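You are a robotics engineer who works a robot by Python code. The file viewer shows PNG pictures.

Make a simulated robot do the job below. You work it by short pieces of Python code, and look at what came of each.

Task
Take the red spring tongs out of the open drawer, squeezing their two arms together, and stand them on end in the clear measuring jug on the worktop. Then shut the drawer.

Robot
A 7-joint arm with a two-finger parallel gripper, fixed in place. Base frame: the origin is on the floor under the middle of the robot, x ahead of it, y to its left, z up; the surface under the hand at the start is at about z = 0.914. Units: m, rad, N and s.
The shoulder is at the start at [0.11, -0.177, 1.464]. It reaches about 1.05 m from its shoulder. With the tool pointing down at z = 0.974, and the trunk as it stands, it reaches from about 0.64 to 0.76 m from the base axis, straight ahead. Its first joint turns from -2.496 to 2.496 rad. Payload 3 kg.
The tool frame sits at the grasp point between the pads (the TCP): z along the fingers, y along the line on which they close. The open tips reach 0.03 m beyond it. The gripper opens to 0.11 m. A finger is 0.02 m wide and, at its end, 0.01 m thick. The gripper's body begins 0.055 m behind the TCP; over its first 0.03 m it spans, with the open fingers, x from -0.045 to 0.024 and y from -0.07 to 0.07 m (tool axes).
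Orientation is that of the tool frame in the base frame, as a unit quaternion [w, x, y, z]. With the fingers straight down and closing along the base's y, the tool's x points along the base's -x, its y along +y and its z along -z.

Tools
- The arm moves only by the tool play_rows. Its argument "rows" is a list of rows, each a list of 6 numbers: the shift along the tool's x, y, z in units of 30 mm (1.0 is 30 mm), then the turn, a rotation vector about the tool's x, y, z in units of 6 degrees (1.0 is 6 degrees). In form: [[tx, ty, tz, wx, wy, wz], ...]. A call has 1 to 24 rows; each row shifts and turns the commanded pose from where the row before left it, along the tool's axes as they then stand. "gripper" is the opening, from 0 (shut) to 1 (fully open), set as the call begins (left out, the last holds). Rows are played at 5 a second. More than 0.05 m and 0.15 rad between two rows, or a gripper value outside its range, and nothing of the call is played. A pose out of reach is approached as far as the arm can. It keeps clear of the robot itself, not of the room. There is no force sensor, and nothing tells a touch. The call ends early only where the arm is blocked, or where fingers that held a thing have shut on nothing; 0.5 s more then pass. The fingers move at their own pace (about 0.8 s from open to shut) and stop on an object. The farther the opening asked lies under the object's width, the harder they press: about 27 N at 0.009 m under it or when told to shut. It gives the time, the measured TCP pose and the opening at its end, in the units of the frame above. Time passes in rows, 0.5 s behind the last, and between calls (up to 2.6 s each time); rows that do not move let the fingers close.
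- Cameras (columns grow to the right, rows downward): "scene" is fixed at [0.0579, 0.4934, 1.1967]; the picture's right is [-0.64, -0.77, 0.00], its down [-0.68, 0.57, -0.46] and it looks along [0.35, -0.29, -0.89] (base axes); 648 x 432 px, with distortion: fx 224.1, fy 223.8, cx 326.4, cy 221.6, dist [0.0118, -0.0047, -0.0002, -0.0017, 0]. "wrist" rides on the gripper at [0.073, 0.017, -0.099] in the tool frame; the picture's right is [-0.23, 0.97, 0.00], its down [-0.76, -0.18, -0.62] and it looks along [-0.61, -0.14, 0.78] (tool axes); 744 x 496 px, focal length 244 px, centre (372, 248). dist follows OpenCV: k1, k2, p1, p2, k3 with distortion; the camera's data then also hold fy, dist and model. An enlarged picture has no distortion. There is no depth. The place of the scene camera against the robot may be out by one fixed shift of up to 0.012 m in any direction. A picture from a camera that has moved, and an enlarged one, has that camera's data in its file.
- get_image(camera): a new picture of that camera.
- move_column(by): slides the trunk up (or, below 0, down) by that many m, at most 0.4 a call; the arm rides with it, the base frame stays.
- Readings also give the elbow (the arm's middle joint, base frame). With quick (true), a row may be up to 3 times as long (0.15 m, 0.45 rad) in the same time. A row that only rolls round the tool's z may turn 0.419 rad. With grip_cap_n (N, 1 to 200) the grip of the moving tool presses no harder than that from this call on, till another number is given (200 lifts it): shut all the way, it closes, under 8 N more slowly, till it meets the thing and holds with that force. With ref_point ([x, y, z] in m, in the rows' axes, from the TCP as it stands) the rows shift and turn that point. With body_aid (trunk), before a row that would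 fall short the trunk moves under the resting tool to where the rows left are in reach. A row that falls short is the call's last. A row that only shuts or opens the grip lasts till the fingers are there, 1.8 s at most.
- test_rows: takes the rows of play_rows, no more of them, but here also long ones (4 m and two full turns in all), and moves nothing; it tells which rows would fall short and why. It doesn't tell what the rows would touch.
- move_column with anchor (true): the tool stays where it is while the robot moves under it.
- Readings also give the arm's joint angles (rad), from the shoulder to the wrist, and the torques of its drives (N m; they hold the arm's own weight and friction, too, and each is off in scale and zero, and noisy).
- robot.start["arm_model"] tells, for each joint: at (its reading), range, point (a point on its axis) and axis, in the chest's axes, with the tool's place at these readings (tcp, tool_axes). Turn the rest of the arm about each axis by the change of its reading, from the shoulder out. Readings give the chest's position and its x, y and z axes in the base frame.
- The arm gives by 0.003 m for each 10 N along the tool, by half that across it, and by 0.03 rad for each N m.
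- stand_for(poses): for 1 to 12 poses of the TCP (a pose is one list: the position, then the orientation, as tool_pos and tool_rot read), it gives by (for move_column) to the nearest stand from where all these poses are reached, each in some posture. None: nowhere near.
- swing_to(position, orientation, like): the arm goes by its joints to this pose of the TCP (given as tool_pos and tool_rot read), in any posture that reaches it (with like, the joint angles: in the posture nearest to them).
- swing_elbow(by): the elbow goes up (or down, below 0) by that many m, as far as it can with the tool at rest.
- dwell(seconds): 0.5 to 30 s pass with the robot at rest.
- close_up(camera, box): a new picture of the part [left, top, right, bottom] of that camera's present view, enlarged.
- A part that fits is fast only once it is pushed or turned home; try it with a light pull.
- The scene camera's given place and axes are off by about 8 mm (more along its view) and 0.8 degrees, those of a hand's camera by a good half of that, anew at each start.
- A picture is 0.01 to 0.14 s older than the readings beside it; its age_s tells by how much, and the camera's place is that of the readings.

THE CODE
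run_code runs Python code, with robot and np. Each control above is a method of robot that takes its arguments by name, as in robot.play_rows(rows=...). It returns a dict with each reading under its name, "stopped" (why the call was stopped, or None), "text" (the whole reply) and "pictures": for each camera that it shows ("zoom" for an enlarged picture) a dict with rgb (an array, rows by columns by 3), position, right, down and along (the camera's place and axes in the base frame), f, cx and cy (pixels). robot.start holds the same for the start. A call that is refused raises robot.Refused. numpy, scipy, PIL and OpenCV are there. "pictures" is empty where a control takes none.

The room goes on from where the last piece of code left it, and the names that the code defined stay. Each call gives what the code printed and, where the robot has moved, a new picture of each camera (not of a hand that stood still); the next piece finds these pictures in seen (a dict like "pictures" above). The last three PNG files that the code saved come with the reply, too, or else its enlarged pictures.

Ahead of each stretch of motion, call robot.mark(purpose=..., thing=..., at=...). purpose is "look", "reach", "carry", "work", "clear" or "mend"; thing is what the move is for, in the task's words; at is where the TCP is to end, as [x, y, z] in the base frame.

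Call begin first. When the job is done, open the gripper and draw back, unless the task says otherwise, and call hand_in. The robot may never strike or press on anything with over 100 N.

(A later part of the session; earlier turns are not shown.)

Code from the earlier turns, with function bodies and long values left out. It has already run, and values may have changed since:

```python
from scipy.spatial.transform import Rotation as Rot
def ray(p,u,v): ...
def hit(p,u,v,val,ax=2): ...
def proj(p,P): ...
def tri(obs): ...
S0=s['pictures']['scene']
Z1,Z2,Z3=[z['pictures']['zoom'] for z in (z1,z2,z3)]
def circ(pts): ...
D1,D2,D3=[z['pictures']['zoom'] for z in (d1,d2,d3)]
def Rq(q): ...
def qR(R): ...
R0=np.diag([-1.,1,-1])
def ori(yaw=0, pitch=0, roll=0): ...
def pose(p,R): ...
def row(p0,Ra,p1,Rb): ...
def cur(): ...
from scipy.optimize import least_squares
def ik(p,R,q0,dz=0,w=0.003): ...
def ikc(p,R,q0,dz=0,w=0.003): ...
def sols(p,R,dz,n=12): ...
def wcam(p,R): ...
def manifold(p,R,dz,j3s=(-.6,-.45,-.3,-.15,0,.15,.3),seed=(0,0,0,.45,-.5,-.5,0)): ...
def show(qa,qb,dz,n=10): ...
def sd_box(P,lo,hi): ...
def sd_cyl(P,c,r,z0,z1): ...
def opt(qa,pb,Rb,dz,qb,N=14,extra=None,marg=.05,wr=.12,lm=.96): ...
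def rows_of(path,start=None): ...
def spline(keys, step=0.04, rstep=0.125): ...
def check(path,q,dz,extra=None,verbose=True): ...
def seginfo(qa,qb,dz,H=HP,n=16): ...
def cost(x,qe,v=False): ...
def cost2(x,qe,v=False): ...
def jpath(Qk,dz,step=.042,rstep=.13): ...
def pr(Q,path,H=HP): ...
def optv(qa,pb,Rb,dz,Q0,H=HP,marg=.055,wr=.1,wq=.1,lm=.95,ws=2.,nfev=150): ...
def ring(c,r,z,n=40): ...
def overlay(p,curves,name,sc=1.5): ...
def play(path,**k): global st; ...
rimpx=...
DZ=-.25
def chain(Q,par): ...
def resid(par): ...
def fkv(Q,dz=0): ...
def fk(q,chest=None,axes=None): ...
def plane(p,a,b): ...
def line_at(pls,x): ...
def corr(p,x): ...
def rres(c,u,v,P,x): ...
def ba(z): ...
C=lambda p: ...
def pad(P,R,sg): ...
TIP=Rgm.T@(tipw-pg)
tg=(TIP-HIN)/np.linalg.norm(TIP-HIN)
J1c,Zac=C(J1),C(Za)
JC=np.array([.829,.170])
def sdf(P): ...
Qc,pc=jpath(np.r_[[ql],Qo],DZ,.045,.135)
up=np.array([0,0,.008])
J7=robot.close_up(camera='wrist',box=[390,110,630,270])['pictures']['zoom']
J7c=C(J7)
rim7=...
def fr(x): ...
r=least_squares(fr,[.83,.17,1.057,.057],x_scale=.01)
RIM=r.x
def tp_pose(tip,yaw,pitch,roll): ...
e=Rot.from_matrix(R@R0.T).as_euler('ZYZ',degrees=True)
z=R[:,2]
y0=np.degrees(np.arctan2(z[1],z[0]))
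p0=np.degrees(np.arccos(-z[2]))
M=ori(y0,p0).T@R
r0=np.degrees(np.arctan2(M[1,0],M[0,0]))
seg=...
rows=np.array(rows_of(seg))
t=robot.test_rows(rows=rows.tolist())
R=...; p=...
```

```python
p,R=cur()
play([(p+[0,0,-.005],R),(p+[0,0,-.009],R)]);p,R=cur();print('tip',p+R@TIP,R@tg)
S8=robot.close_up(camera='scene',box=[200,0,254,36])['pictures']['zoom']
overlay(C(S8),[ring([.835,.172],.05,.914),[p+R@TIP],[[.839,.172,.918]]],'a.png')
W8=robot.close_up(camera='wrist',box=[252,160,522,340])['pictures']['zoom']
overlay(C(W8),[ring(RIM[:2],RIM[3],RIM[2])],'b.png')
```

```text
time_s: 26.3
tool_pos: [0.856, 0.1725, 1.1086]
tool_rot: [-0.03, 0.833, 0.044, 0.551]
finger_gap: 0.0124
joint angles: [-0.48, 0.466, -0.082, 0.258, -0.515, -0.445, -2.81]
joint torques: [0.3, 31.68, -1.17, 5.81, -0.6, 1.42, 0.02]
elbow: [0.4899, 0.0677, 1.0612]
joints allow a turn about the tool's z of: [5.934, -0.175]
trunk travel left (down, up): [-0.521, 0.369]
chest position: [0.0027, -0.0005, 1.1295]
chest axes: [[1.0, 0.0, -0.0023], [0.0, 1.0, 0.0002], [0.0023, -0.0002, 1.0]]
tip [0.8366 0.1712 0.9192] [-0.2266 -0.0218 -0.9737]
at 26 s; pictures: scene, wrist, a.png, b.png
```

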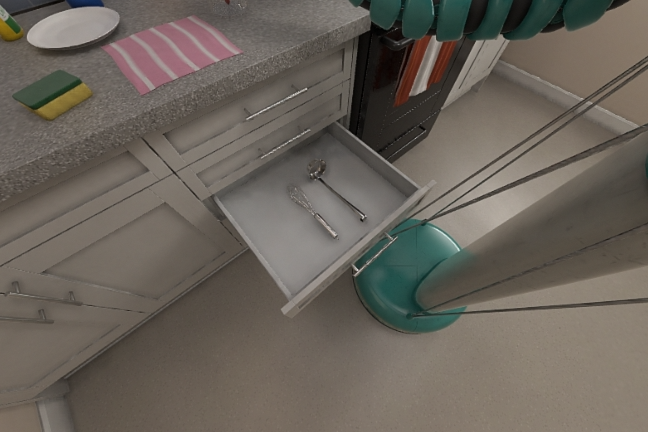

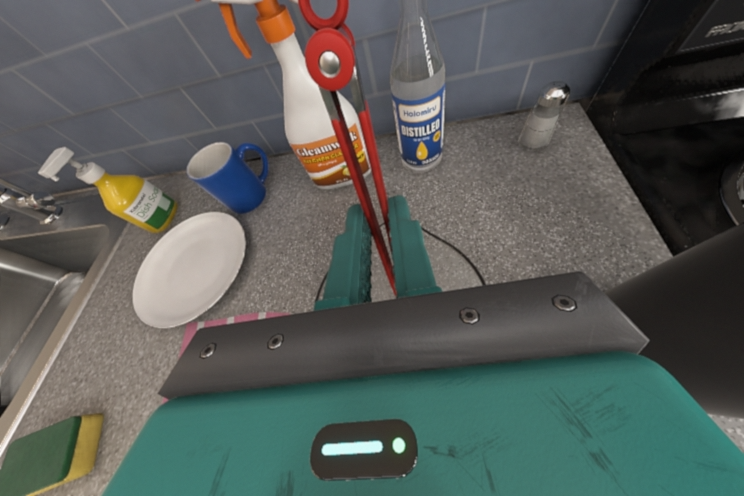

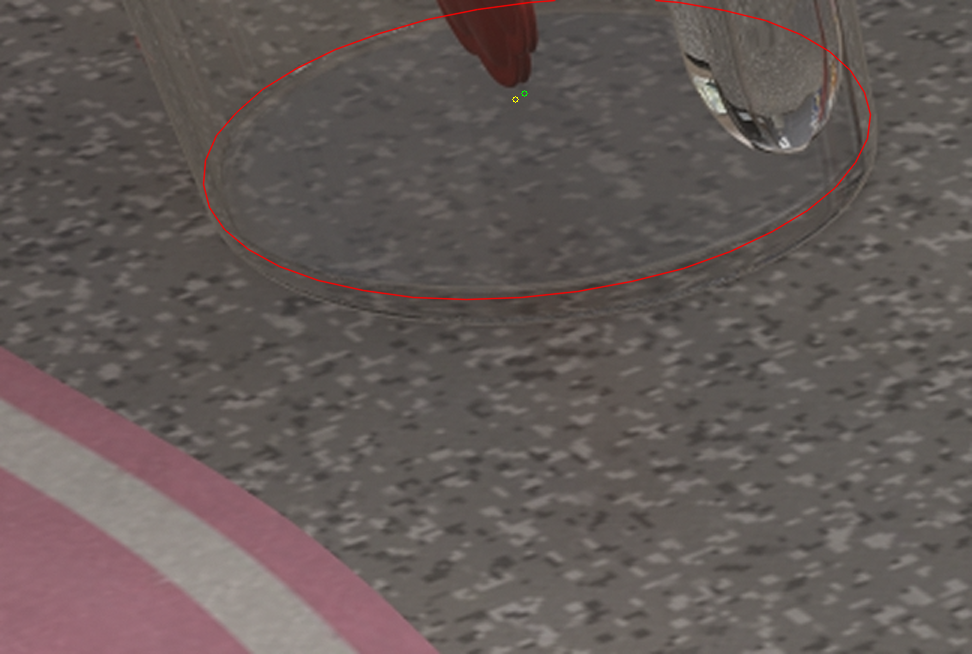

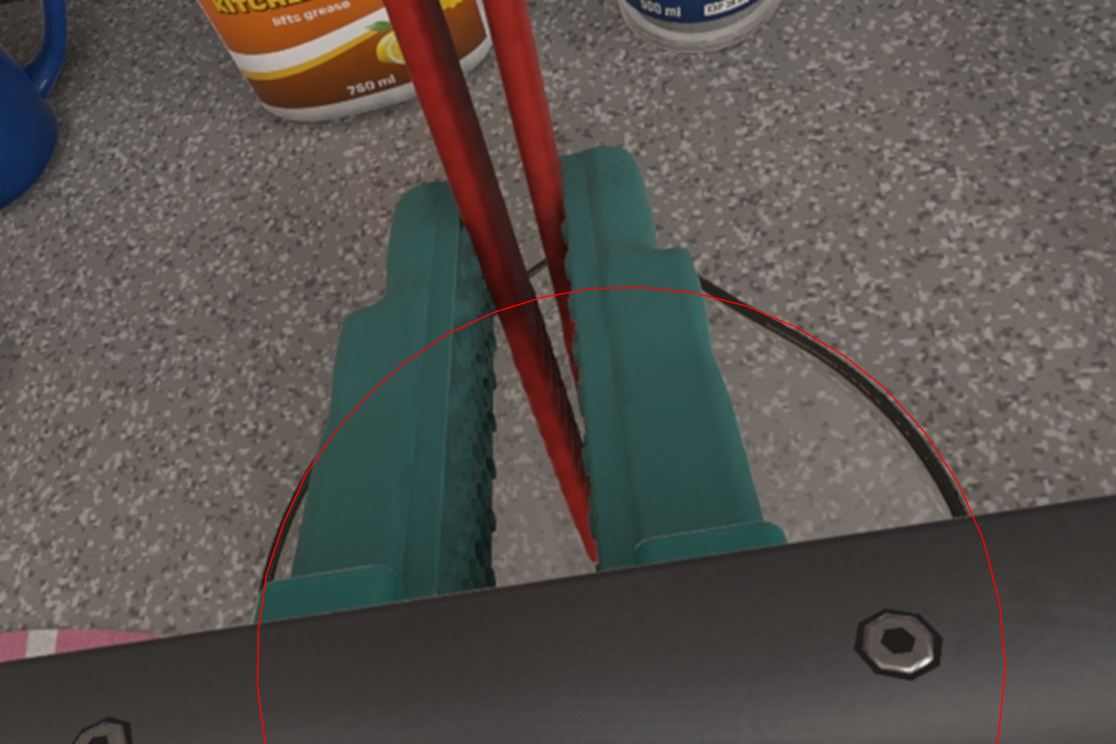

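```python
p,R=cur();tp=p+R@TIP
Rn=Rot.from_rotvec(np.array([-.1,.995,0])*np.radians(1.5)).as_matrix()@R
play([(tp+[.001,0,-.0045]-Rn@TIP,Rn)]);p,R=cur();print('tip',p+R@TIP,R@tg)
S9=robot.close_up(camera='scene',box=[200,0,254,36])['pictures']['zoom']
overlay(C(S9),[ring([.835,.172],.05,.914),[p+R@TIP]],'a.png')
```

```text
time_s: 26.8
tool_pos: [0.8603, 0.1742, 1.1068]
tool_rot: [-0.03, 0.839, 0.043, 0.541]
finger_gap: 0.0124
joint angles: [-0.473, 0.475, -0.08, 0.243, -0.504, -0.443, -2.796]
joint torques: [0.05, 19.47, -1.96, -0.26, -0.28, -0.5, 0.02]
elbow: [0.4935, 0.0653, 1.07]
joints allow a turn about the tool's z of: [5.934, -0.698]
trunk travel left (down, up): [-0.521, 0.369]
chest position: [0.0025, -0.0005, 1.1296]
chest axes: [[1.0, 0.0, -0.0021], [0.0, 1.0, 0.0002], [0.0021, -0.0002, 1.0]]
tip [0.8365 0.1729 0.9179] [-0.2493 -0.0216 -0.9682]
at 27 s; pictures: scene, wrist, a.png
```

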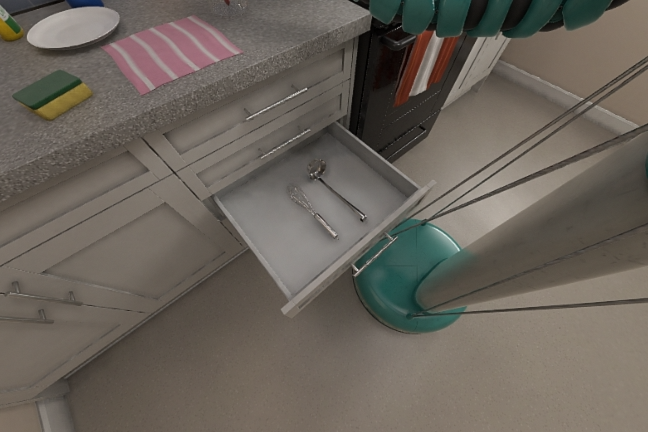

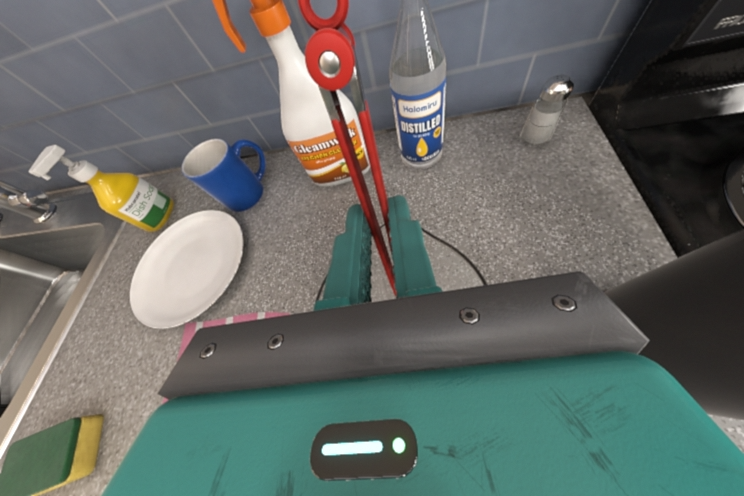

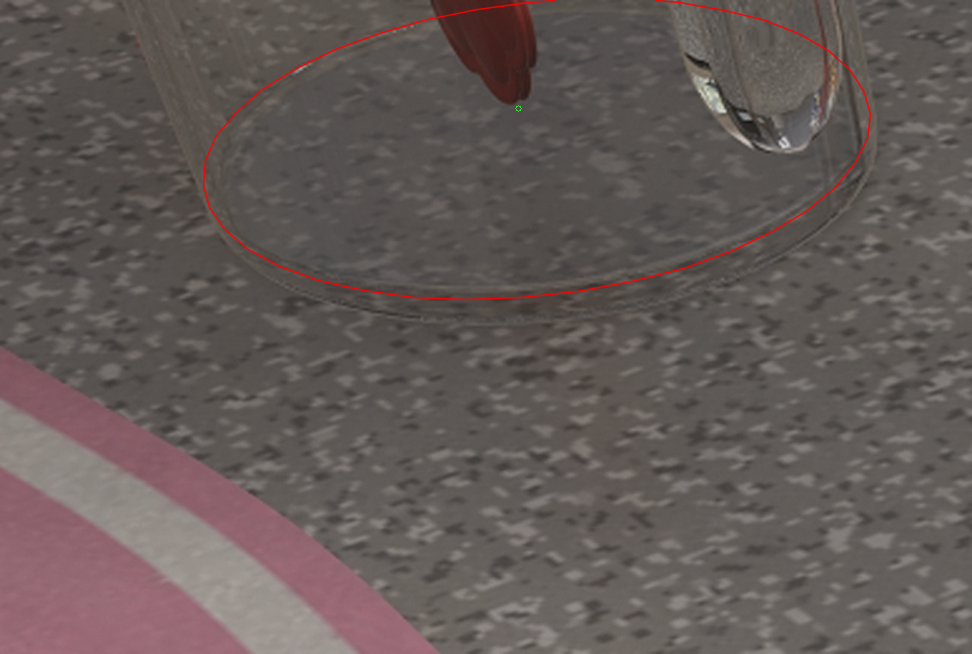

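```python
p,R=cur()
robot.mark(purpose='clear',thing='red spring tongs',at=[.74,.165,1.15])
st=robot.play_rows(rows=[[0]*6],gripper=.6);print(st['text'])
S10=robot.close_up(camera='scene',box=[200,0,254,36])['pictures']['zoom']
```

```text
time_s: 28.0
tool_pos: [0.8606, 0.1729, 1.1038]
tool_rot: [-0.027, 0.841, 0.045, 0.538]
finger_gap: 0.0656
joint angles: [-0.473, 0.476, -0.08, 0.241, -0.504, -0.445, -2.8]
joint torques: [0.83, 27.5, -1.18, 3.57, -0.44, 0.81, -0.06]
elbow: [0.4935, 0.0653, 1.07]
joints allow a turn about the tool's z of: [5.934, -0.698]
trunk travel left (down, up): [-0.521, 0.369]
chest position: [0.0026, -0.0005, 1.1295]
chest axes: [[1.0, 0.0, -0.0022], [0.0, 1.0, 0.0002], [0.0022, -0.0002, 1.0]]
at 28 s; pictures: scene, wrist, 089_zoom.png
```

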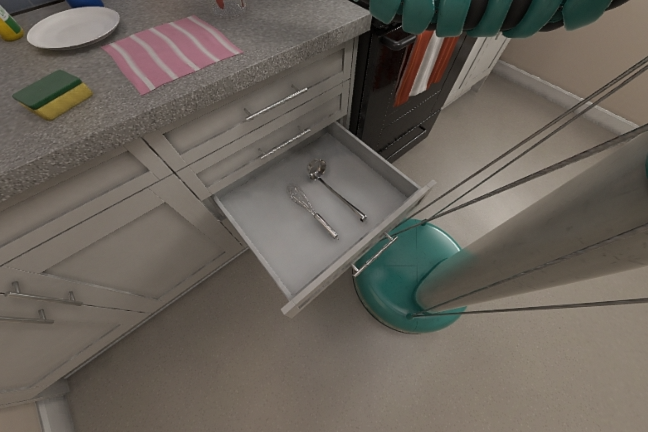

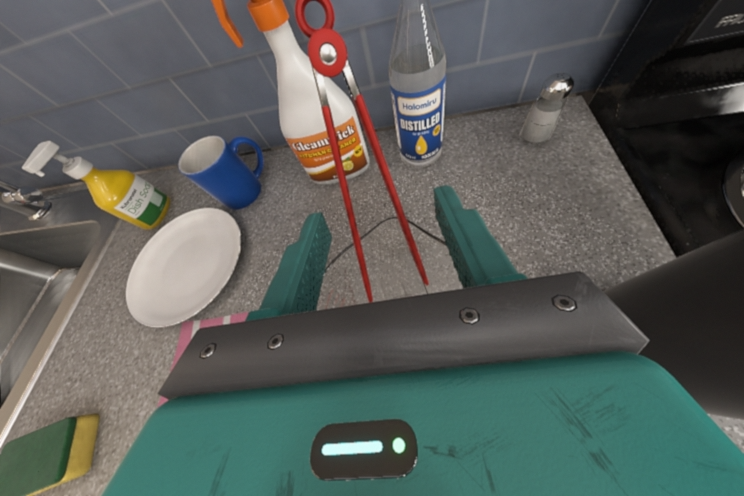

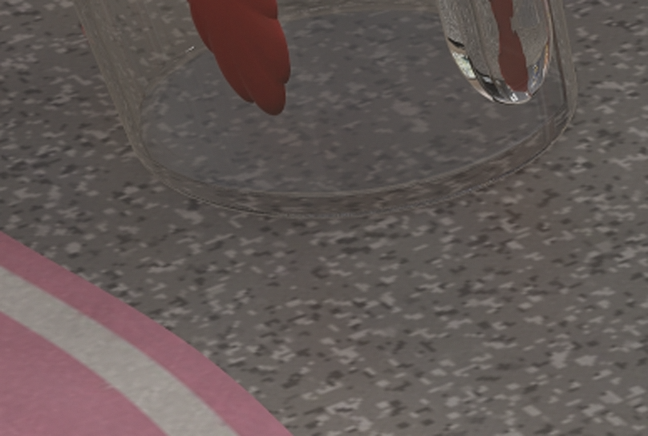

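```python
D3c=C(D3);S0c=C(S0);Sn=C(seen['scene'])
for zz in(.578,.582): print('front top',hit(D3c,497,51,zz),hit(D3c,507,58,zz),hit(D3c,108,383,zz),hit(D3c,118,396,zz))
print('handle',hit(D3c,406,198,.51),hit(D3c,296,297,.51))
for zz in(.1,.2,.3): print(zz,'anchors',hit(D3c,440,402,zz),hit(D3c,474,160,zz),'centre',hit(D3c,456,271,zz))
def isect(pa,pb,z):
    A=np.array([pa[0][:2],pb[0][:2]]);return np.linalg.solve(A,[pa[1]-pa[0][2]*z,pb[1]-pb[0][2]*z])
qn=np.array(st['joint angles'])
for P,o in [([.12,.22,.59],(0,10,180)),([.12,.3,.59],(0,15,180)),([.58,.22,.57],(0,75,180)),([.58,.22,.57],(25,70,180)),([.58,.22,.57],(0,75,0))]:
    print(P,o,robot.stand_for(poses=[pose(P,ori(*o))])['text'])
    for q,J in sols(P,ori(*o),DZ,14): print('   ',q.round(2),'el',J[3].round(2))
x=robot.close_up(camera='scene',box=[270,100,648,352])
```

```text
front top [ 0.1788 -0.0916  0.578 ] [ 0.1631 -0.0923  0.578 ] [0.1749 0.5437 0.578 ] [0.1584 0.5431 0.578 ]
front top [ 0.178  -0.0879  0.582 ] [ 0.1623 -0.0886  0.582 ] [0.1741 0.5433 0.582 ] [0.1577 0.5427 0.582 ]
handle [0.1225 0.1255 0.51  ] [0.122  0.3225 0.51  ]
0.1 anchors [-0.133  0.156  0.1  ] [ 0.1308 -0.2704  0.1   ] centre [ 0.     -0.0506  0.1   ]
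0.2 anchors [-0.1164  0.1867  0.2   ] [ 0.1234 -0.2009  0.2   ] centre [ 0.0045 -0.0011  0.2   ]
0.3 anchors [-0.0997  0.2173  0.3   ] [ 0.1159 -0.1314  0.3   ] centre [0.009  0.0484 0.3   ]
[0.12, 0.22, 0.59] (0, 10, 180) by: 0.0
    [-1.42  0.04 -0.5   0.49  1.9   0.6   1.04] el [-0.03  0.03  0.81]
    [-1.88  0.04  0.52  0.51 -2.14  0.67  2.24] el [0.22 0.05 0.82]
    [-1.87  0.04  0.51  0.51  0.98 -0.68 -0.91] el [0.22 0.05 0.81]
    [-1.44  0.05 -0.48  0.49 -1.21 -0.61 -2.1 ] el [-0.03  0.03  0.81]
[0.12, 0.3, 0.59] (0, 15, 180) by: 0.0
    [-2.12  0.1   0.49  0.4  -2.4   0.67  2.04] el [0.16 0.11 0.82]
    [-1.29  0.11 -0.45  0.38 -1.14 -0.6  -1.87] el [-0.01  0.09  0.81]
    [-1.26  0.11 -0.47  0.37  1.96  0.59  1.26] el [-0.01  0.09  0.81]
    [-2.07  0.1   0.44  0.41  0.65 -0.68 -1.13] el [0.16 0.11 0.81]
[0.58, 0.22, 0.57] (0, 75, 180) by: -0.1
    [ 1.2  -0.26 -0.4   0.07  1.91 -0.26 -0.76] el [0.22 0.13 0.77]
    [-0.72  0.15 -0.19  0.18  1.29  0.32  1.83] el [0.22 0.06 0.71]
    [-1.11  0.15  0.02  0.2  -1.41 -0.35 -1.36] el [0.23 0.05 0.7 ]
[0.58, 0.22, 0.57] (25, 70, 180) by: -0.1
    [ 0.2  -0.03 -0.5   0.22  1.88 -0.03  0.09] el [0.2  0.04 0.74]
    [-0.28  0.04 -0.33  0.27  1.55  0.05  0.97] el [0.2  0.02 0.71]
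    [-1.14  0.06  0.16  0.31 -0.84 -0.2  -1.83] el [ 0.26 -0.05  0.69]
    [ 1.54 -0.01 -0.4  -0.27  2.59 -0.25 -1.48] el [ 0.29 -0.06  0.72]
    [ 0.18  0.38 -0.57 -0.27 -2.53 -0.39 -0.52] el [0.37 0.02 0.84]
[0.58, 0.22, 0.57] (0, 75, 0) by: -0.1
    [ 1.17 -0.15 -0.4  -0.06 -0.75  0.32 -1.1 ] el [0.23 0.07 0.74]
    [-1.1   0.15  0.01  0.2  -1.42 -0.35  1.78] el [0.23 0.05 0.7 ]
    [-0.61  0.15 -0.24  0.16  1.16  0.32 -1.28] el [0.23 0.06 0.71]
    [-0.08  0.26 -0.46 -0.11 -2.3  -0.45  2.3 ] el [0.31 0.07 0.78]
at 28 s; pictures: scene, wrist, 096_zoom.png
```

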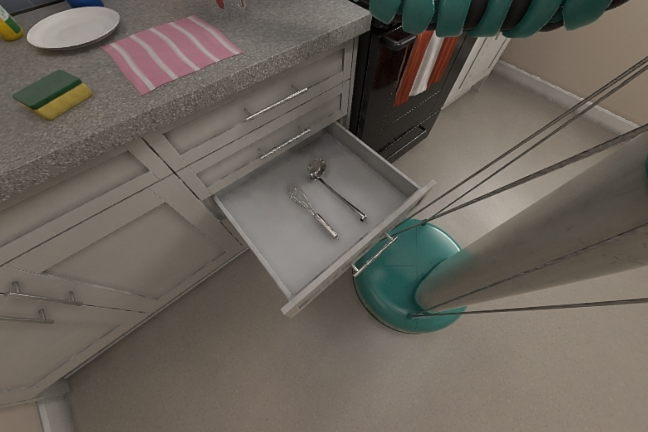

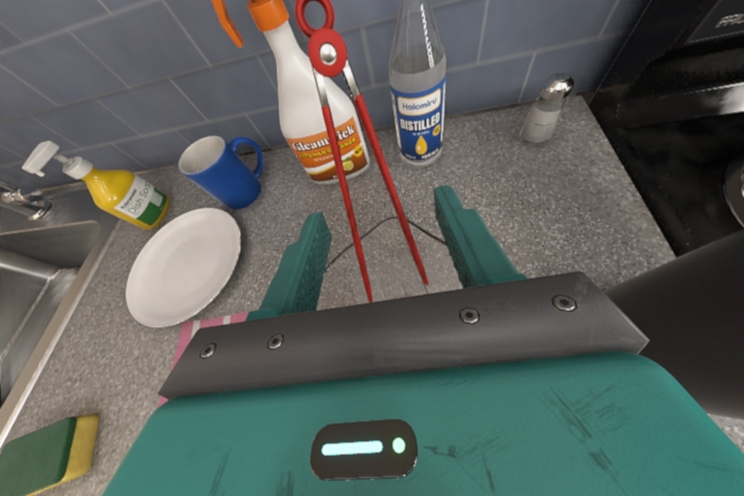

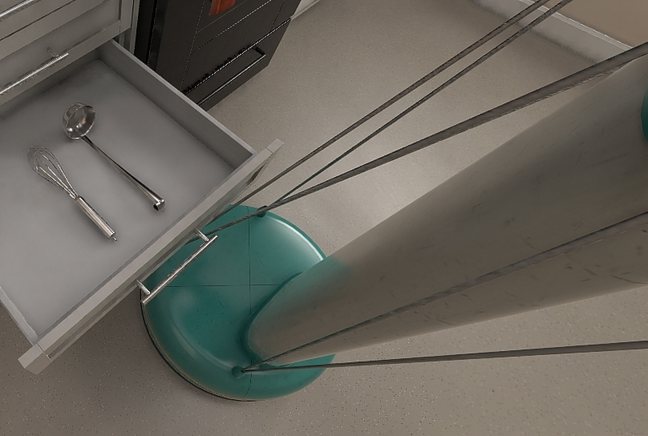

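```python
X=C(x['pictures']['zoom']);Z3c=C(Z3)
rods={'C1':(plane(S0c,(430,196),(648,20)),plane(X,(235,203),(545,0))),
'C2':(plane(Z3c,(430,236),(648,92)),plane(X,(215,230),(648,48))),
'B1':(plane(Z3c,(500,212),(648,100)),plane(X,(275,203),(570,0))),
'A1':(plane(S0c,(440,305),(648,229)),plane(X,(260,363),(648,212))),
'A2':(plane(S0c,(440,313),(648,293)),plane(X,(260,369),(648,345)))}
for k,(pa,pb) in rods.items():
    a_=isect(pa,pb,.2);pb2=(pb[0],pb[1]+pb[0][2]*.25)
    print(k,'anchor',a_,'top (at start height)',[(z,isect(pa,pb2,z).round(3).tolist()) for z in(1.1,1.2,1.3,1.4)])
print(hit(X,156,255,.2),hit(X,156,255,.15),hit(X,156,255,.25))
for z in (.1,.15,.2): print(z,circ(np.array([hit(S0c,u,v,z) for u,v in[(354,280),(365,309),(390,328),(420,333),(450,323),(445,232),(461,248),(410,220)]])))
print('column',[ (z,hit(X,248,335,z).round(2)) for z in(.15,.2,.25)],plane(X,(280,290),(640,70)),plane(X,(300,363),(648,284)))
```

```text
C1 anchor [0.2124 0.0053] top (at start height) [(1.1, [0.044, -0.184]), (1.2, [0.028, -0.135]), (1.3, [0.012, -0.087]), (1.4, [-0.005, -0.038])]
C2 anchor [0.2302 0.1378] top (at start height) [(1.1, [0.022, 0.075]), (1.2, [0.004, 0.111]), (1.3, [-0.014, 0.146]), (1.4, [-0.032, 0.182])]
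B1 anchor [0.162  0.1501] top (at start height) [(1.1, [-0.006, -0.441]), (1.2, [-0.017, -0.407]), (1.3, [-0.029, -0.372]), (1.4, [-0.04, -0.338])]
A1 anchor [-0.1416  0.1184] top (at start height) [(1.1, [-0.166, -0.012]), (1.2, [-0.147, 0.026]), (1.3, [-0.127, 0.063]), (1.4, [-0.108, 0.101])]
A2 anchor [-0.1258  0.1674] top (at start height) [(1.1, [-0.256, 0.056]), (1.2, [-0.239, 0.089]), (1.3, [-0.221, 0.121]), (1.4, [-0.204, 0.154])]
[0.2267 0.1281 0.2   ] [0.2356 0.1099 0.15  ] [0.2178 0.1464 0.25  ]
0.1 (array([ 0.0097, -0.0135]), np.float64(0.29087573058515265))
0.15 (array([0.0115, 0.0095]), np.float64(0.27762530270761593))
0.2 (array([0.0133, 0.0326]), np.float64(0.2643748748300793))
column [(0.15, array([-0.08,  0.08,  0.15])), (0.2, array([-0.08,  0.1 ,  0.2 ])), (0.25, array([-0.07,  0.12,  0.25]))] (array([-0.979 ,  0.2039, -0.0076]), np.float64(0.04292625230182171)) (array([-0.8745,  0.4849,  0.0066]), np.float64(0.20351458205451317))
at 28 s; pictures: none, as the robot has not moved
```

```python
print('rail',hit(C(D2),337,68,.612,0),hit(C(D2),333,128,.612,0))
def sd_seg(P,a,b):
    a=np.array(a);b=np.array(b);t=np.clip((P-a)@(b-a)/((b-a)@(b-a)),0,1);return np.linalg.norm(P-a-t[...,None]*(b-a),axis=-1)
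def sdf_room(P):
    return np.min([sd_box(P,[.56,-2,.87],[2,2,.92]),sd_box(P,[.61,-2,0],[2,2,.9]),sd_box(P,[.562,.12,.645],[2,.335,.9]),sd_box(P,[.47,-.9,.6],[2,-.13,.86]),sd_box(P,[.53,-.9,0],[2,-.105,.93]),sd_cyl(P,[.825,-.055],.055,.9,1.21),sd_cyl(P,[.835,.172],.06,.9,1.06),sd_box(P,[.73,.16,.9],[.8,.2,1.05]),sd_cyl(P,[-.12,0],.08,0,2),sd_seg(P,[.237,.105,.14],[-.02,.16,1.1]),sd_seg(P,[.237,.105,.14],[0,-.1,1.05])+.02,sd_seg(P,[.058,.49,1.15],[.058,.49,1.3])-.05],0)
def sdf(P): return np.min([sdf_room(P),sd_box(P,[.16,-.1,.4],[.65,.55,.555]),sd_box(P,[.16,-.1,.4],[.18,.55,.583])],0)
TC=np.array([[a,b,.03] for a in(-.009,.009) for b in(-.009,.009)])
HB=np.array([[-.024,.056,-.055],[-.024,-.056,-.055],[.024,.056,-.055],[.024,-.056,-.055],[.095,.017,-.09],[.07,.017,-.075],[-.05,0,-.075],[-.06,0,-.12]])
def push_pose(xf,yaw,pitch,roll,y0=.29,z0=.563):
    Rr=ori(yaw,pitch,roll);c=TC@Rr.T;m=c.mean(0);return np.array([xf-c[:,0].max(),y0-m[1],z0-m[2]]),Rr
q=np.array([-2.07,.1,.44,.41,.65,-.66,-1.13])
for xf,o in [(.145,(15,12,180)),(.2,(15,16,180)),(.3,(15,30,180)),(.4,(15,46,180)),(.5,(15,62,180)),(.612,(15,75,180))]:
    P,Rr=push_pose(xf,*o);q,e,J=ikc(P,Rr,q,DZ);print(xf,P,round(e,4),q.round(2),'hand',sdf_room(P+HB@Rr.T).min().round(3),'arm',(sdf_room(J[3:]).min()-.055).round(3),'el',J[3].round(2),'lowest',J[:,2].min().round(3))
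P0,Rp0=push_pose(.138,15,12,180);Pa=P0+[0,0,.07]
qa,e,J=ikc(Pa,Rp0,np.array([-2.07,.1,.44,.41,.65,-.66,-1.13]),DZ);print(qa,e,J[3])
p,R=cur();pb=p-R[:,2]*.07+[0,0,.005];qb,e,J=ik(pb,R,qn,DZ);print(qb,e)
HH=np.r_[HB,[[0,.03,.03],[0,-.03,.03]]]
Qo,c=optv(qb,Pa,Rp0,DZ,np.linspace(qb,qa,25)[1:],H=HH,marg=.055,nfev=400,lm=.97);print(c)
Qt,pt=jpath(np.r_[[qb],Qo],DZ,.046,.135);pr(Qt,pt,HH);print(len(pt))
```

```text
rail [ 0.612  -0.0569  0.7247] [ 0.612  -0.0566  0.6849]
0.145 [0.1281 0.2884 0.5923] 0.0001 [-1.97  0.08  0.46  0.44  0.75 -0.66 -1.35] hand 0.092 arm 0.029 el [0.19 0.09 0.81] lowest 0.783
0.2 [0.1813 0.2879 0.5918] 0.0001 [-1.89  0.07  0.46  0.45  0.67 -0.66 -1.44] hand 0.105 arm 0.049 el [0.21 0.07 0.8 ] lowest 0.779
0.3 [0.2757 0.2861 0.589 ] 0.0001 [-1.77  0.06  0.38  0.46  0.24 -0.64 -1.64] hand 0.141 arm 0.053 el [0.21 0.04 0.77] lowest 0.758
0.4 [0.3708 0.2844 0.5838] 0.0001 [-1.18  0.07 -0.21  0.4  -1.05 -0.43 -2.22] hand 0.181 arm -0.018 el [0.1  0.05 0.73] lowest 0.719
0.5 [0.468  0.2831 0.5771] 0.0 [-1.04  0.09 -0.15  0.32 -1.26 -0.32 -1.94] hand 0.117 arm 0.013 el [0.15 0.05 0.71] lowest 0.669
0.612 [0.5794 0.2825 0.5708] 0.0 [-1.18  0.16  0.07  0.18 -1.42 -0.26 -1.34] hand 0.031 arm 0.075 el [0.25 0.06 0.7 ] lowest 0.621
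[-2.0006  0.1037  0.6136  0.4613  1.1117 -0.6807 -1.2122] 0.00020623573600682692 [0.2043 0.1016 0.8763]
[-0.5092  0.4469 -0.1101  0.3333 -0.5791 -0.531  -2.9183] 4.047224888222029e-05
0.023335605993240124
[0.761 0.191 1.134] z [ 0.9   0.17 -0.41] y [ 0.15 -0.99 -0.08] q [-0.62  0.42 -0.05  0.38 -0.51 -0.56 -2.9 ] cl 0.059 jug [426. 264.] [408. 196.]
[0.724 0.213 1.127] z [ 0.89  0.24 -0.39] y [ 0.21 -0.97 -0.14] q [-0.73  0.39 -0.    0.42 -0.42 -0.58 -2.87] cl 0.055 jug [455. 237.] [445. 151.]
[0.687 0.234 1.117] z [ 0.87  0.31 -0.38] y [ 0.26 -0.95 -0.18] q [-0.81  0.37  0.05  0.46 -0.33 -0.59 -2.82] cl 0.053 jug [484. 208.] [483. 100.]
[0.651 0.252 1.1  ] z [ 0.85  0.37 -0.38] y [ 0.31 -0.93 -0.21] q [-0.89  0.34  0.11  0.49 -0.23 -0.61 -2.75] cl 0.065 jug [513. 173.] [524.  34.]
[0.616 0.267 1.078] z [ 0.82  0.42 -0.39] y [ 0.35 -0.91 -0.24] q [-0.94  0.31  0.16  0.52 -0.13 -0.63 -2.66] cl 0.095 jug [542. 132.] [573. -57.]
[0.581 0.28  1.054] z [ 0.79  0.46 -0.4 ] y [ 0.38 -0.89 -0.25] q [-0.99  0.28  0.21  0.54 -0.03 -0.64 -2.56] cl 0.114 jug [575.  82.] [ 642. -189.]
[0.547 0.291 1.028] z [ 0.76  0.49 -0.42] y [ 0.42 -0.87 -0.26] q [-1.03  0.25  0.25  0.56  0.07 -0.65 -2.46] cl 0.087 jug [616.  19.] [ 756. -408.]
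[0.514 0.302 1.001] z [ 0.73  0.52 -0.45] y [ 0.44 -0.86 -0.26] q [-1.07  0.23  0.3   0.58  0.17 -0.66 -2.36] cl 0.061 jug [672. -66.] [1003. -873.]
[0.482 0.31  0.973] z [ 0.7   0.54 -0.48] y [ 0.47 -0.84 -0.26] q [-1.1   0.21  0.34  0.59  0.27 -0.66 -2.25] cl 0.053 jug [ 759. -196.] [ 2056. -2853.]
[0.451 0.318 0.942] z [ 0.65  0.55 -0.52] y [ 0.49 -0.83 -0.27] q [-1.13  0.19  0.38  0.6   0.37 -0.66 -2.14] cl 0.075 jug [ 920. -437.] [-1942.  4682.]
[0.42  0.323 0.911] z [ 0.61  0.55 -0.57] y [ 0.5  -0.82 -0.27] q [-1.17  0.18  0.42  0.61  0.47 -0.66 -2.03] cl 0.107 jug [ 1334. -1063.] [-280. 1558.]
[0.389 0.327 0.88 ] z [ 0.56  0.54 -0.62] y [ 0.5  -0.82 -0.27] q [-1.22  0.16  0.45  0.61  0.56 -0.66 -1.93] cl 0.14 jug [ 5250. -6996.] [   6. 1020.]
[0.358 0.33  0.849] z [ 0.51  0.52 -0.68] y [ 0.49 -0.83 -0.27] q [-1.27  0.15  0.49  0.6   0.66 -0.66 -1.83] cl 0.174 jug [-1033.  2525.] [127. 793.]
[0.326 0.33  0.819] z [ 0.45  0.49 -0.74] y [ 0.48 -0.84 -0.26] q [-1.34  0.14  0.52  0.6   0.74 -0.66 -1.73] cl 0.196 jug [-199. 1263.] [194. 667.]
[0.294 0.329 0.79 ] z [ 0.4   0.45 -0.8 ] y [ 0.46 -0.85 -0.25] q [-1.42  0.14  0.54  0.59  0.83 -0.66 -1.64] cl 0.187 jug [ 34. 909.] [237. 585.]
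[0.261 0.325 0.761] z [ 0.34  0.39 -0.85] y [ 0.43 -0.87 -0.23] q [-1.5   0.13  0.56  0.57  0.91 -0.66 -1.55] cl 0.164 jug [146. 740.] [267. 527.]
[0.227 0.32  0.734] z [ 0.28  0.33 -0.9 ] y [ 0.39 -0.9  -0.21] q [-1.6   0.12  0.58  0.55  0.98 -0.66 -1.46] cl 0.135 jug [212. 640.] [290. 485.]
[0.192 0.312 0.707] z [ 0.23  0.26 -0.94] y [ 0.35 -0.92 -0.17] q [-1.71  0.11  0.6   0.52  1.04 -0.66 -1.38] cl 0.096 jug [255. 577.] [306. 454.]
[0.157 0.303 0.683] z [ 0.19  0.17 -0.97] y [ 0.31 -0.95 -0.1 ] q [-1.84  0.11  0.61  0.5   1.09 -0.66 -1.3 ] cl 0.068 jug [284. 542.] [317. 436.]
[0.122 0.289 0.662] z [ 0.2   0.05 -0.98] y [ 0.26 -0.97 -0.  ] q [-2.    0.1   0.62  0.46  1.12 -0.68 -1.21] cl 0.055 jug [302. 544.] [323. 441.]
20
at 28 s; pictures: none, as the robot has not moved
```

```python
p,R=cur()
back=[(p-R[:,2]*.028,R),(pb,R)]
tail=[(pt[17][0]+[-.002,0,-.002],pt[17][1]),(np.array([.155,.302,.677]),pt[18][1]),(np.array([.13,.294,.645]),Rp0),(np.array([.121,.29,.615]),Rp0),(P0,Rp0)]
trans=back+pt[:17]+tail
def sched(xf):
    u=np.clip((xf-.16)/.43,0,1);return push_pose(xf,15-5*u,12+68*(u*u*(3-2*u)*.4+.6*u),180)
tp=trans[1::2]+[trans[-1]]+[sched(xf) for xf in np.linspace(.17,.615,10)];print(len(trans),len(tp))
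t=robot.test_rows(rows=rows_of(tp));print(t['text'])
rows=np.array(rows_of(trans));print((np.linalg.norm(rows[:,:3],axis=1)*.03).max(),(np.linalg.norm(rows[:,3:],axis=1)*np.radians(6)).max())
if 'every row' in t['text']:
    robot.mark(purpose='clear',thing='red spring tongs',at=trans[4][0].tolist())
    play(trans[:5])
    robot.close_up(camera='wrist',box=[280,0,700,280])
```

```text
24 23
every row is in reach
0.046706612362920334 0.1195572070779405
time_s: 29.5
tool_pos: [0.6857, 0.235, 1.1163]
tool_rot: [-0.15, 0.827, 0.058, 0.538]
finger_gap: 0.0656
joint angles: [-0.665, 0.37, -0.173, 0.449, -0.649, -0.564, -2.934]
joint torques: [-0.03, 23.48, -1.68, 2.63, -0.07, 0.95, 0.06]
elbow: [0.3795, 0.1244, 1.0149]
joints allow a turn about the tool's z of: [5.934, -0.349]
trunk travel left (down, up): [-0.521, 0.369]
chest position: [0.0017, -0.0004, 1.1302]
chest axes: [[1.0, -0.0002, -0.0016], [0.0002, 1.0, 0.0], [0.0016, 0.0, 1.0]]
at 30 s; pictures: scene, wrist, 100_zoom.png
```

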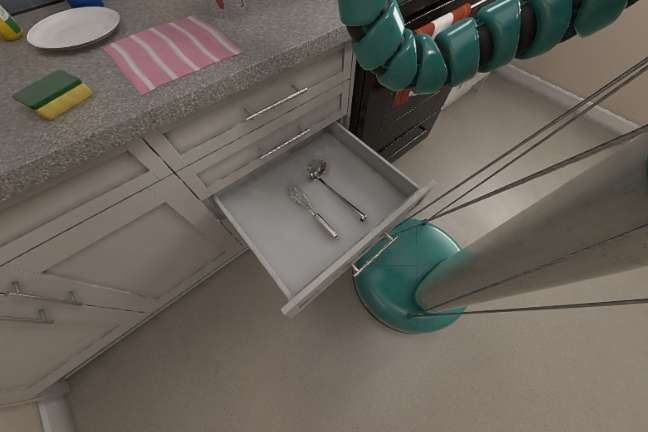

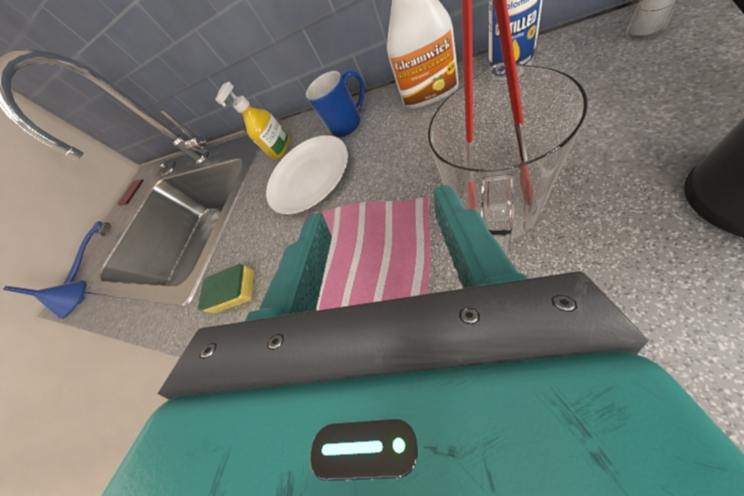

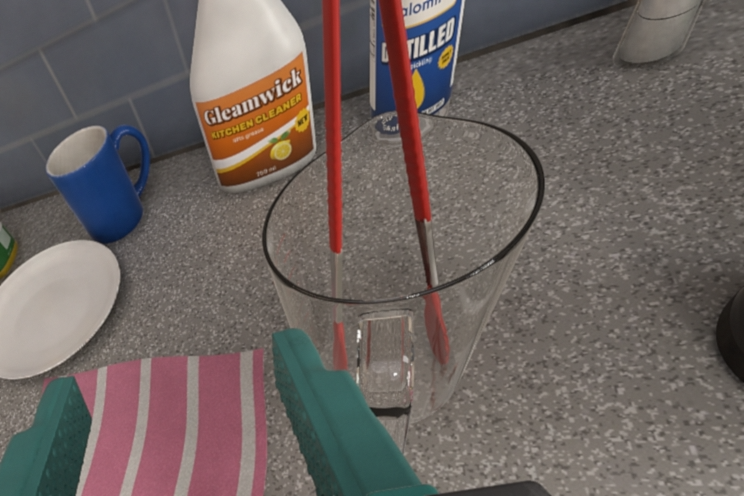

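```python
seg=trans[5:]
t=robot.test_rows(rows=rows_of(seg+[sched(xf) for xf in np.linspace(.17,.615,5)]));print(t['text'])
if 'every row' in t['text']:
    robot.mark(purpose='reach',thing='drawer',at=P0.tolist())
    play(seg,gripper=0)
    print('err',cur()[0]-P0)
    S11=robot.close_up(camera='scene',box=[260,190,440,310])['pictures']['zoom']
```

```text
every row is in reach
time_s: 36.6
tool_pos: [0.1191, 0.2841, 0.5957]
tool_rot: [-0.014, 0.985, 0.133, 0.105]
finger_gap: 0.0001
joint angles: [-2.049, 0.075, 0.524, 0.435, 0.873, -0.649, -1.276]
joint torques: [0.97, 14.39, 6.78, 1.31, -0.36, -0.03, 0.0]
elbow: [0.1866, 0.0864, 0.823]
joints allow a turn about the tool's z of: [4.363, -1.745]
trunk travel left (down, up): [-0.521, 0.369]
chest position: [0.001, 0.0004, 1.1301]
chest axes: [[1.0, 0.0001, -0.0003], [-0.0001, 1.0, 0.0001], [0.0003, -0.0001, 1.0]]
err [-0.002  -0.0043  0.0034]
at 37 s; pictures: scene, wrist, 104_zoom.png
```

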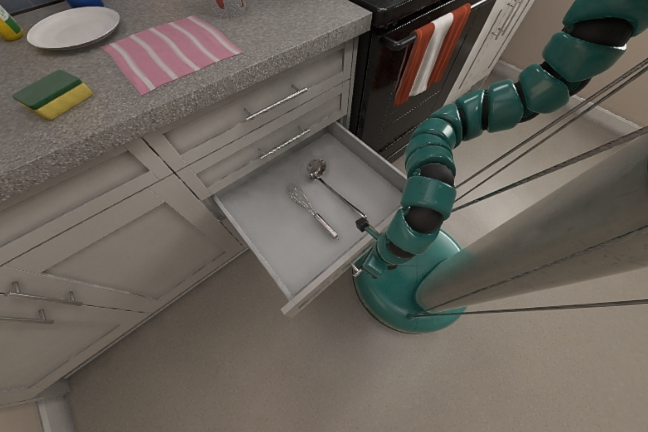

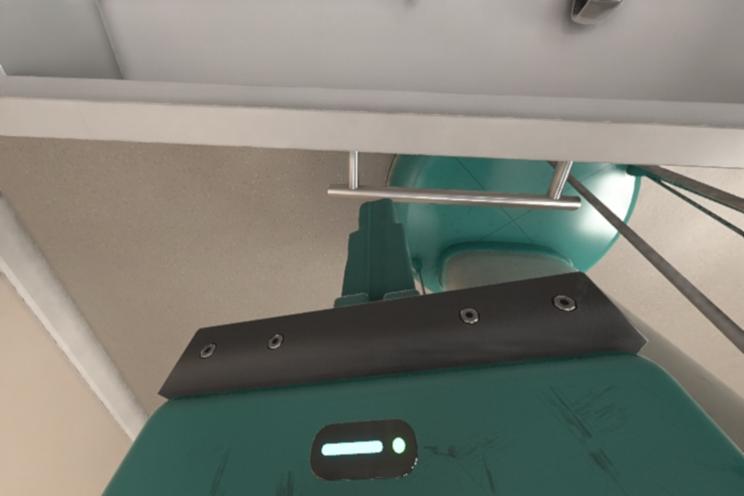

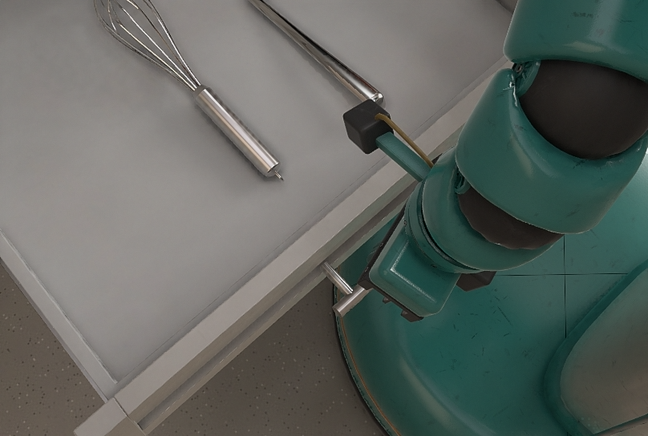

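```python
W11=C(seen['wrist']);pa=plane(W11,(0,137),(744,165));pb_=plane(D3c,(507,58),(118,396))
A=np.array([pa[0][[0,2]],pb_[0][[0,2]]]);edge=np.linalg.solve(A,[pa[1]-pa[0][1]*.29,pb_[1]-pb_[0][1]*.29]);print('outer top edge x,z',edge)
assert abs(edge[0]-.16)<.008 and abs(edge[1]-.582)<.008
steps=np.array([.013,.010,.009,.012,.017,.022]+[.0235]*14+[.018,.014,.010,.007]);steps*=(.596-.136)/steps.sum()
xs=.136+np.cumsum(steps)
seg=[sched(xf) for xf in xs];seg=[(P+[0,-.003,0],Rr) for P,Rr in seg]
print([round(float(sdf_room(P+HB@Rr.T).min()),3) for P,Rr in seg])
t=robot.test_rows(rows=rows_of(seg));print(t['text'])
if 'every row' in t['text']:
    robot.mark(purpose='work',thing='drawer (push shut)',at=sched(.612)[0].tolist())
    play(seg);print('err',cur()[0]-seg[-1][0])
    S12=robot.close_up(camera='scene',box=[160,160,268,232])['pictures']['zoom']
    S13=robot.close_up(camera='scene',box=[270,95,390,175])['pictures']['zoom']
```

```text
outer top edge x,z [0.1619 0.5688]
Traceback (most recent call last):
  File "code48", line 4, in <module>
    assert abs(edge[0]-.16)<.008 and abs(edge[1]-.582)<.008
           ^^^^^^^^^^^^^^^^^^^^^^^^^^^^^^^^^^^^^^^^^^^^^^^^
AssertionError
at 37 s; pictures: none, as the robot has not moved
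```

```python
print(np.degrees(np.arccos(abs(pa[0]@pb_[0]))))
print(tri([(W11,328,190),(D3c,296,297)]),tri([(W11,580,203),(D3c,406,198)]))
print('edge at .578',hit(W11,372,151,.578),hit(W11,372,113,.578))
print('inner corner',tri([(W11,124,79),(C(S11),118,383)]))
p,R=cur();print((p+TC@R.T))
```

```text
15.346865794947158
(array([0.124 , 0.3261, 0.516 ]), [0.0033397517745961842, 0.0033397517745961296]) (array([0.1232, 0.1212, 0.5013]), [0.0003452044768613286, 0.00034520447686132126])
edge at .578 [0.1628 0.2915 0.578 ] [0.1791 0.2921 0.578 ]
inner corner (array([0.201 , 0.5009, 0.478 ]), [0.002008821040405124, 0.0020088210404051086])
[[0.1143 0.2921 0.5645]
 [0.1191 0.2748 0.5645]
 [0.1313 0.2968 0.5683]
 [0.1361 0.2794 0.5683]]
at 37 s; pictures: none, as the robot has not moved
```

```python
steps=np.array([.013,.010,.009,.012,.017,.022]+[.0235]*14+[.018,.014,.010,.007]);steps*=(.596-.136)/steps.sum()
xs=.136+np.cumsum(steps);OFF=np.array([0,-.003,-.004])
seg=[sched(xf) for xf in xs];seg=[(P+OFF,Rr) for P,Rr in seg]
print([round(float(sdf_room(P+HB@Rr.T).min()),3) for P,Rr in seg])
t=robot.test_rows(rows=rows_of(seg));print(t['text'])
if 'every row' in t['text']:
    robot.mark(purpose='work',thing='drawer (push shut)',at=(sched(.612)[0]+OFF).tolist())
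    play(seg);print('err',cur()[0]-seg[-1][0])
    S12=robot.close_up(camera='scene',box=[150,160,258,232])['pictures']['zoom']
    S13=robot.close_up(camera='scene',box=[270,85,390,165])['pictures']['zoom']
```

```text
[0.089, 0.091, 0.092, 0.095, 0.101, 0.11, 0.121, 0.131, 0.135, 0.141, 0.149, 0.158, 0.168, 0.18, 0.181, 0.166, 0.148, 0.129, 0.111, 0.093, 0.08, 0.071, 0.063, 0.056]
every row is in reach
time_s: 42.7
tool_pos: [0.5663, 0.2818, 0.5574]
tool_rot: [-0.053, 0.764, 0.066, 0.639]
finger_gap: 0.0001
joint angles: [-1.562, 0.227, 0.204, 0.033, -1.503, -0.304, -0.846]
joint torques: [0.21, 17.65, 5.87, 2.68, -0.89, -0.38, -0.03]
elbow: [0.228, 0.1052, 0.729]
joints allow a turn about the tool's z of: [4.014, -2.618]
trunk travel left (down, up): [-0.521, 0.369]
chest position: [0.0013, 0.0009, 1.1288]
chest axes: [[1.0, 0.0, -0.0009], [0.0, 1.0, -0.0001], [0.0009, 0.0001, 1.0]]
err [ 0.0025 -0.0001 -0.0068]
at 43 s; pictures: scene, wrist, 108_zoom.png, 109_zoom.png
```

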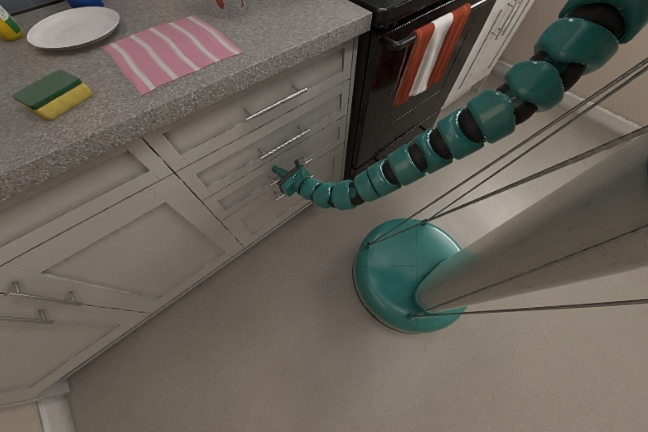

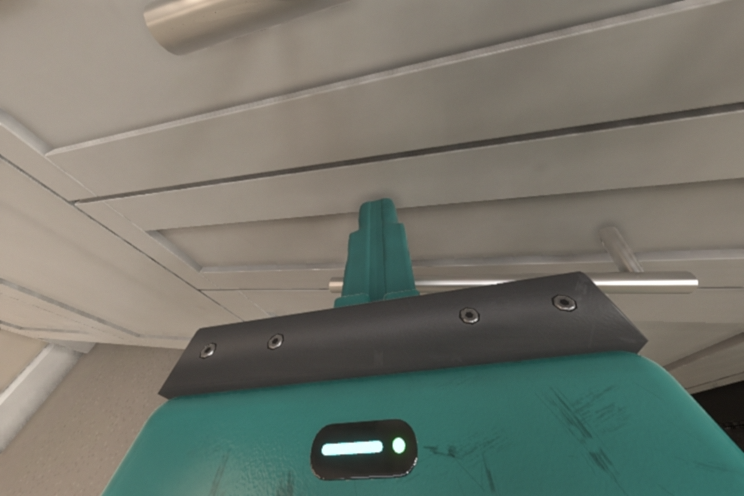

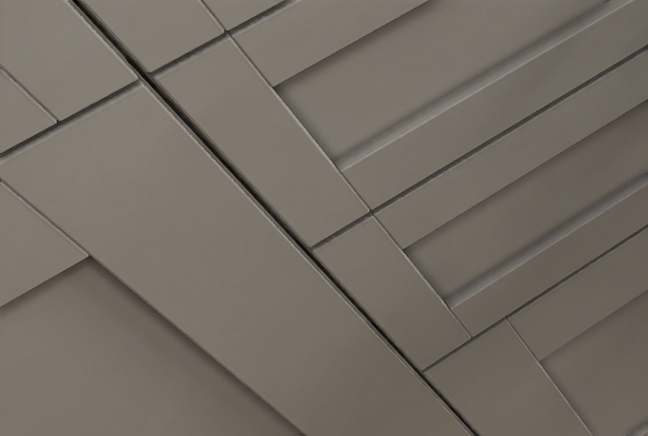

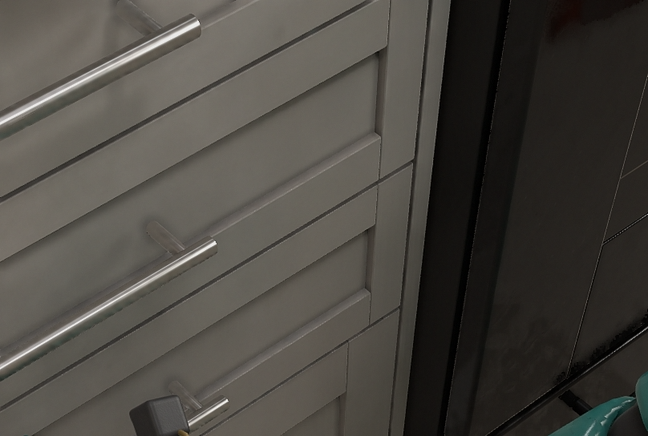

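```python
p,R=cur()
seg=[(p+np.array([-d,0,.25*d]),R) for d in(.02,.055,.09,.115)]
t=robot.test_rows(rows=rows_of(seg));print(t['text'])
if 'every row' in t['text']:
    robot.mark(purpose='clear',thing='drawer',at=seg[-1][0].tolist())
    play(seg,gripper=1)
    S14=robot.close_up(camera='scene',box=[150,160,258,232])['pictures']['zoom']
    S15=robot.close_up(camera='scene',box=[235,80,370,200])['pictures']['zoom']
    S16=robot.close_up(camera='scene',box=[190,0,298,72])['pictures']['zoom']
```

```text
every row is in reach
time_s: 44.2
tool_pos: [0.4491, 0.282, 0.5865]
tool_rot: [-0.053, 0.763, 0.068, 0.64]
finger_gap: 0.1097
joint angles: [-1.969, 0.077, 0.297, 0.223, -0.84, -0.457, -1.271]
joint torques: [-0.1, 11.21, 9.34, 2.85, -1.61, -0.08, 0.04]
elbow: [0.1843, 0.0393, 0.7056]
joints allow a turn about the tool's z of: [4.363, -1.745]
trunk travel left (down, up): [-0.521, 0.369]
chest position: [0.001, 0.0006, 1.129]
chest axes: [[1.0, 0.0001, -0.0006], [-0.0001, 1.0, 0.0002], [0.0006, -0.0002, 1.0]]
at 44 s; pictures: scene, wrist, 113_zoom.png, 114_zoom.png, 115_zoom.png
```

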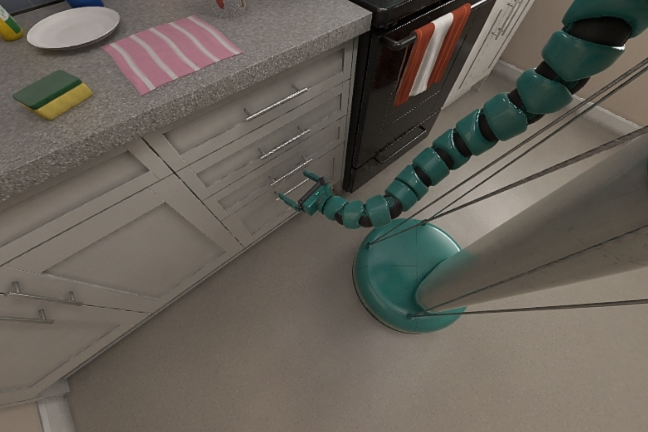

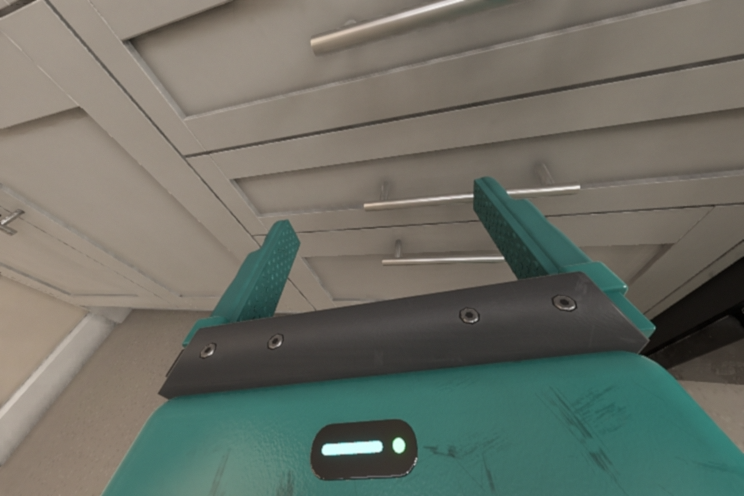

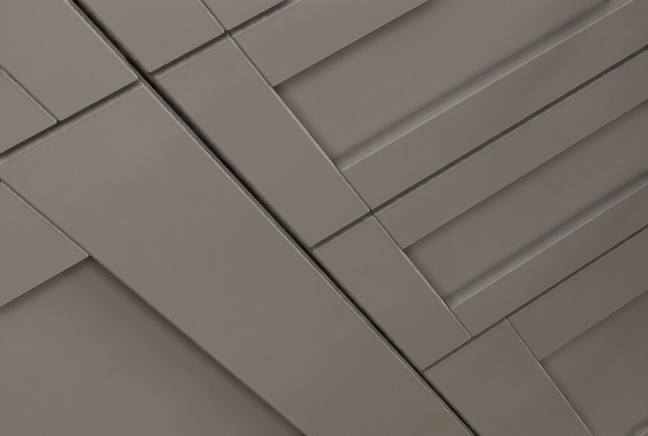

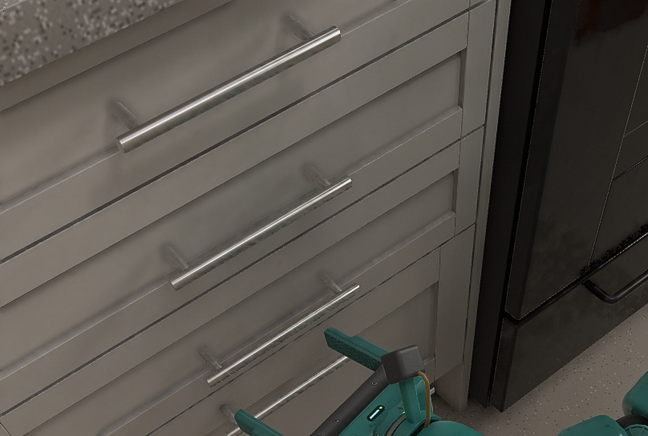

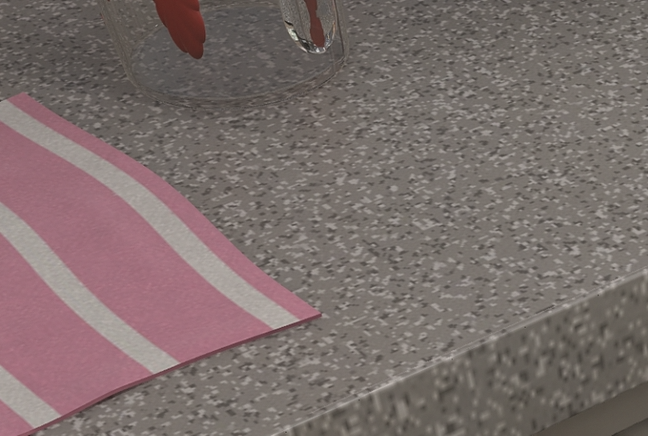

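Request:
hand_in()

```text
Handed in.
```

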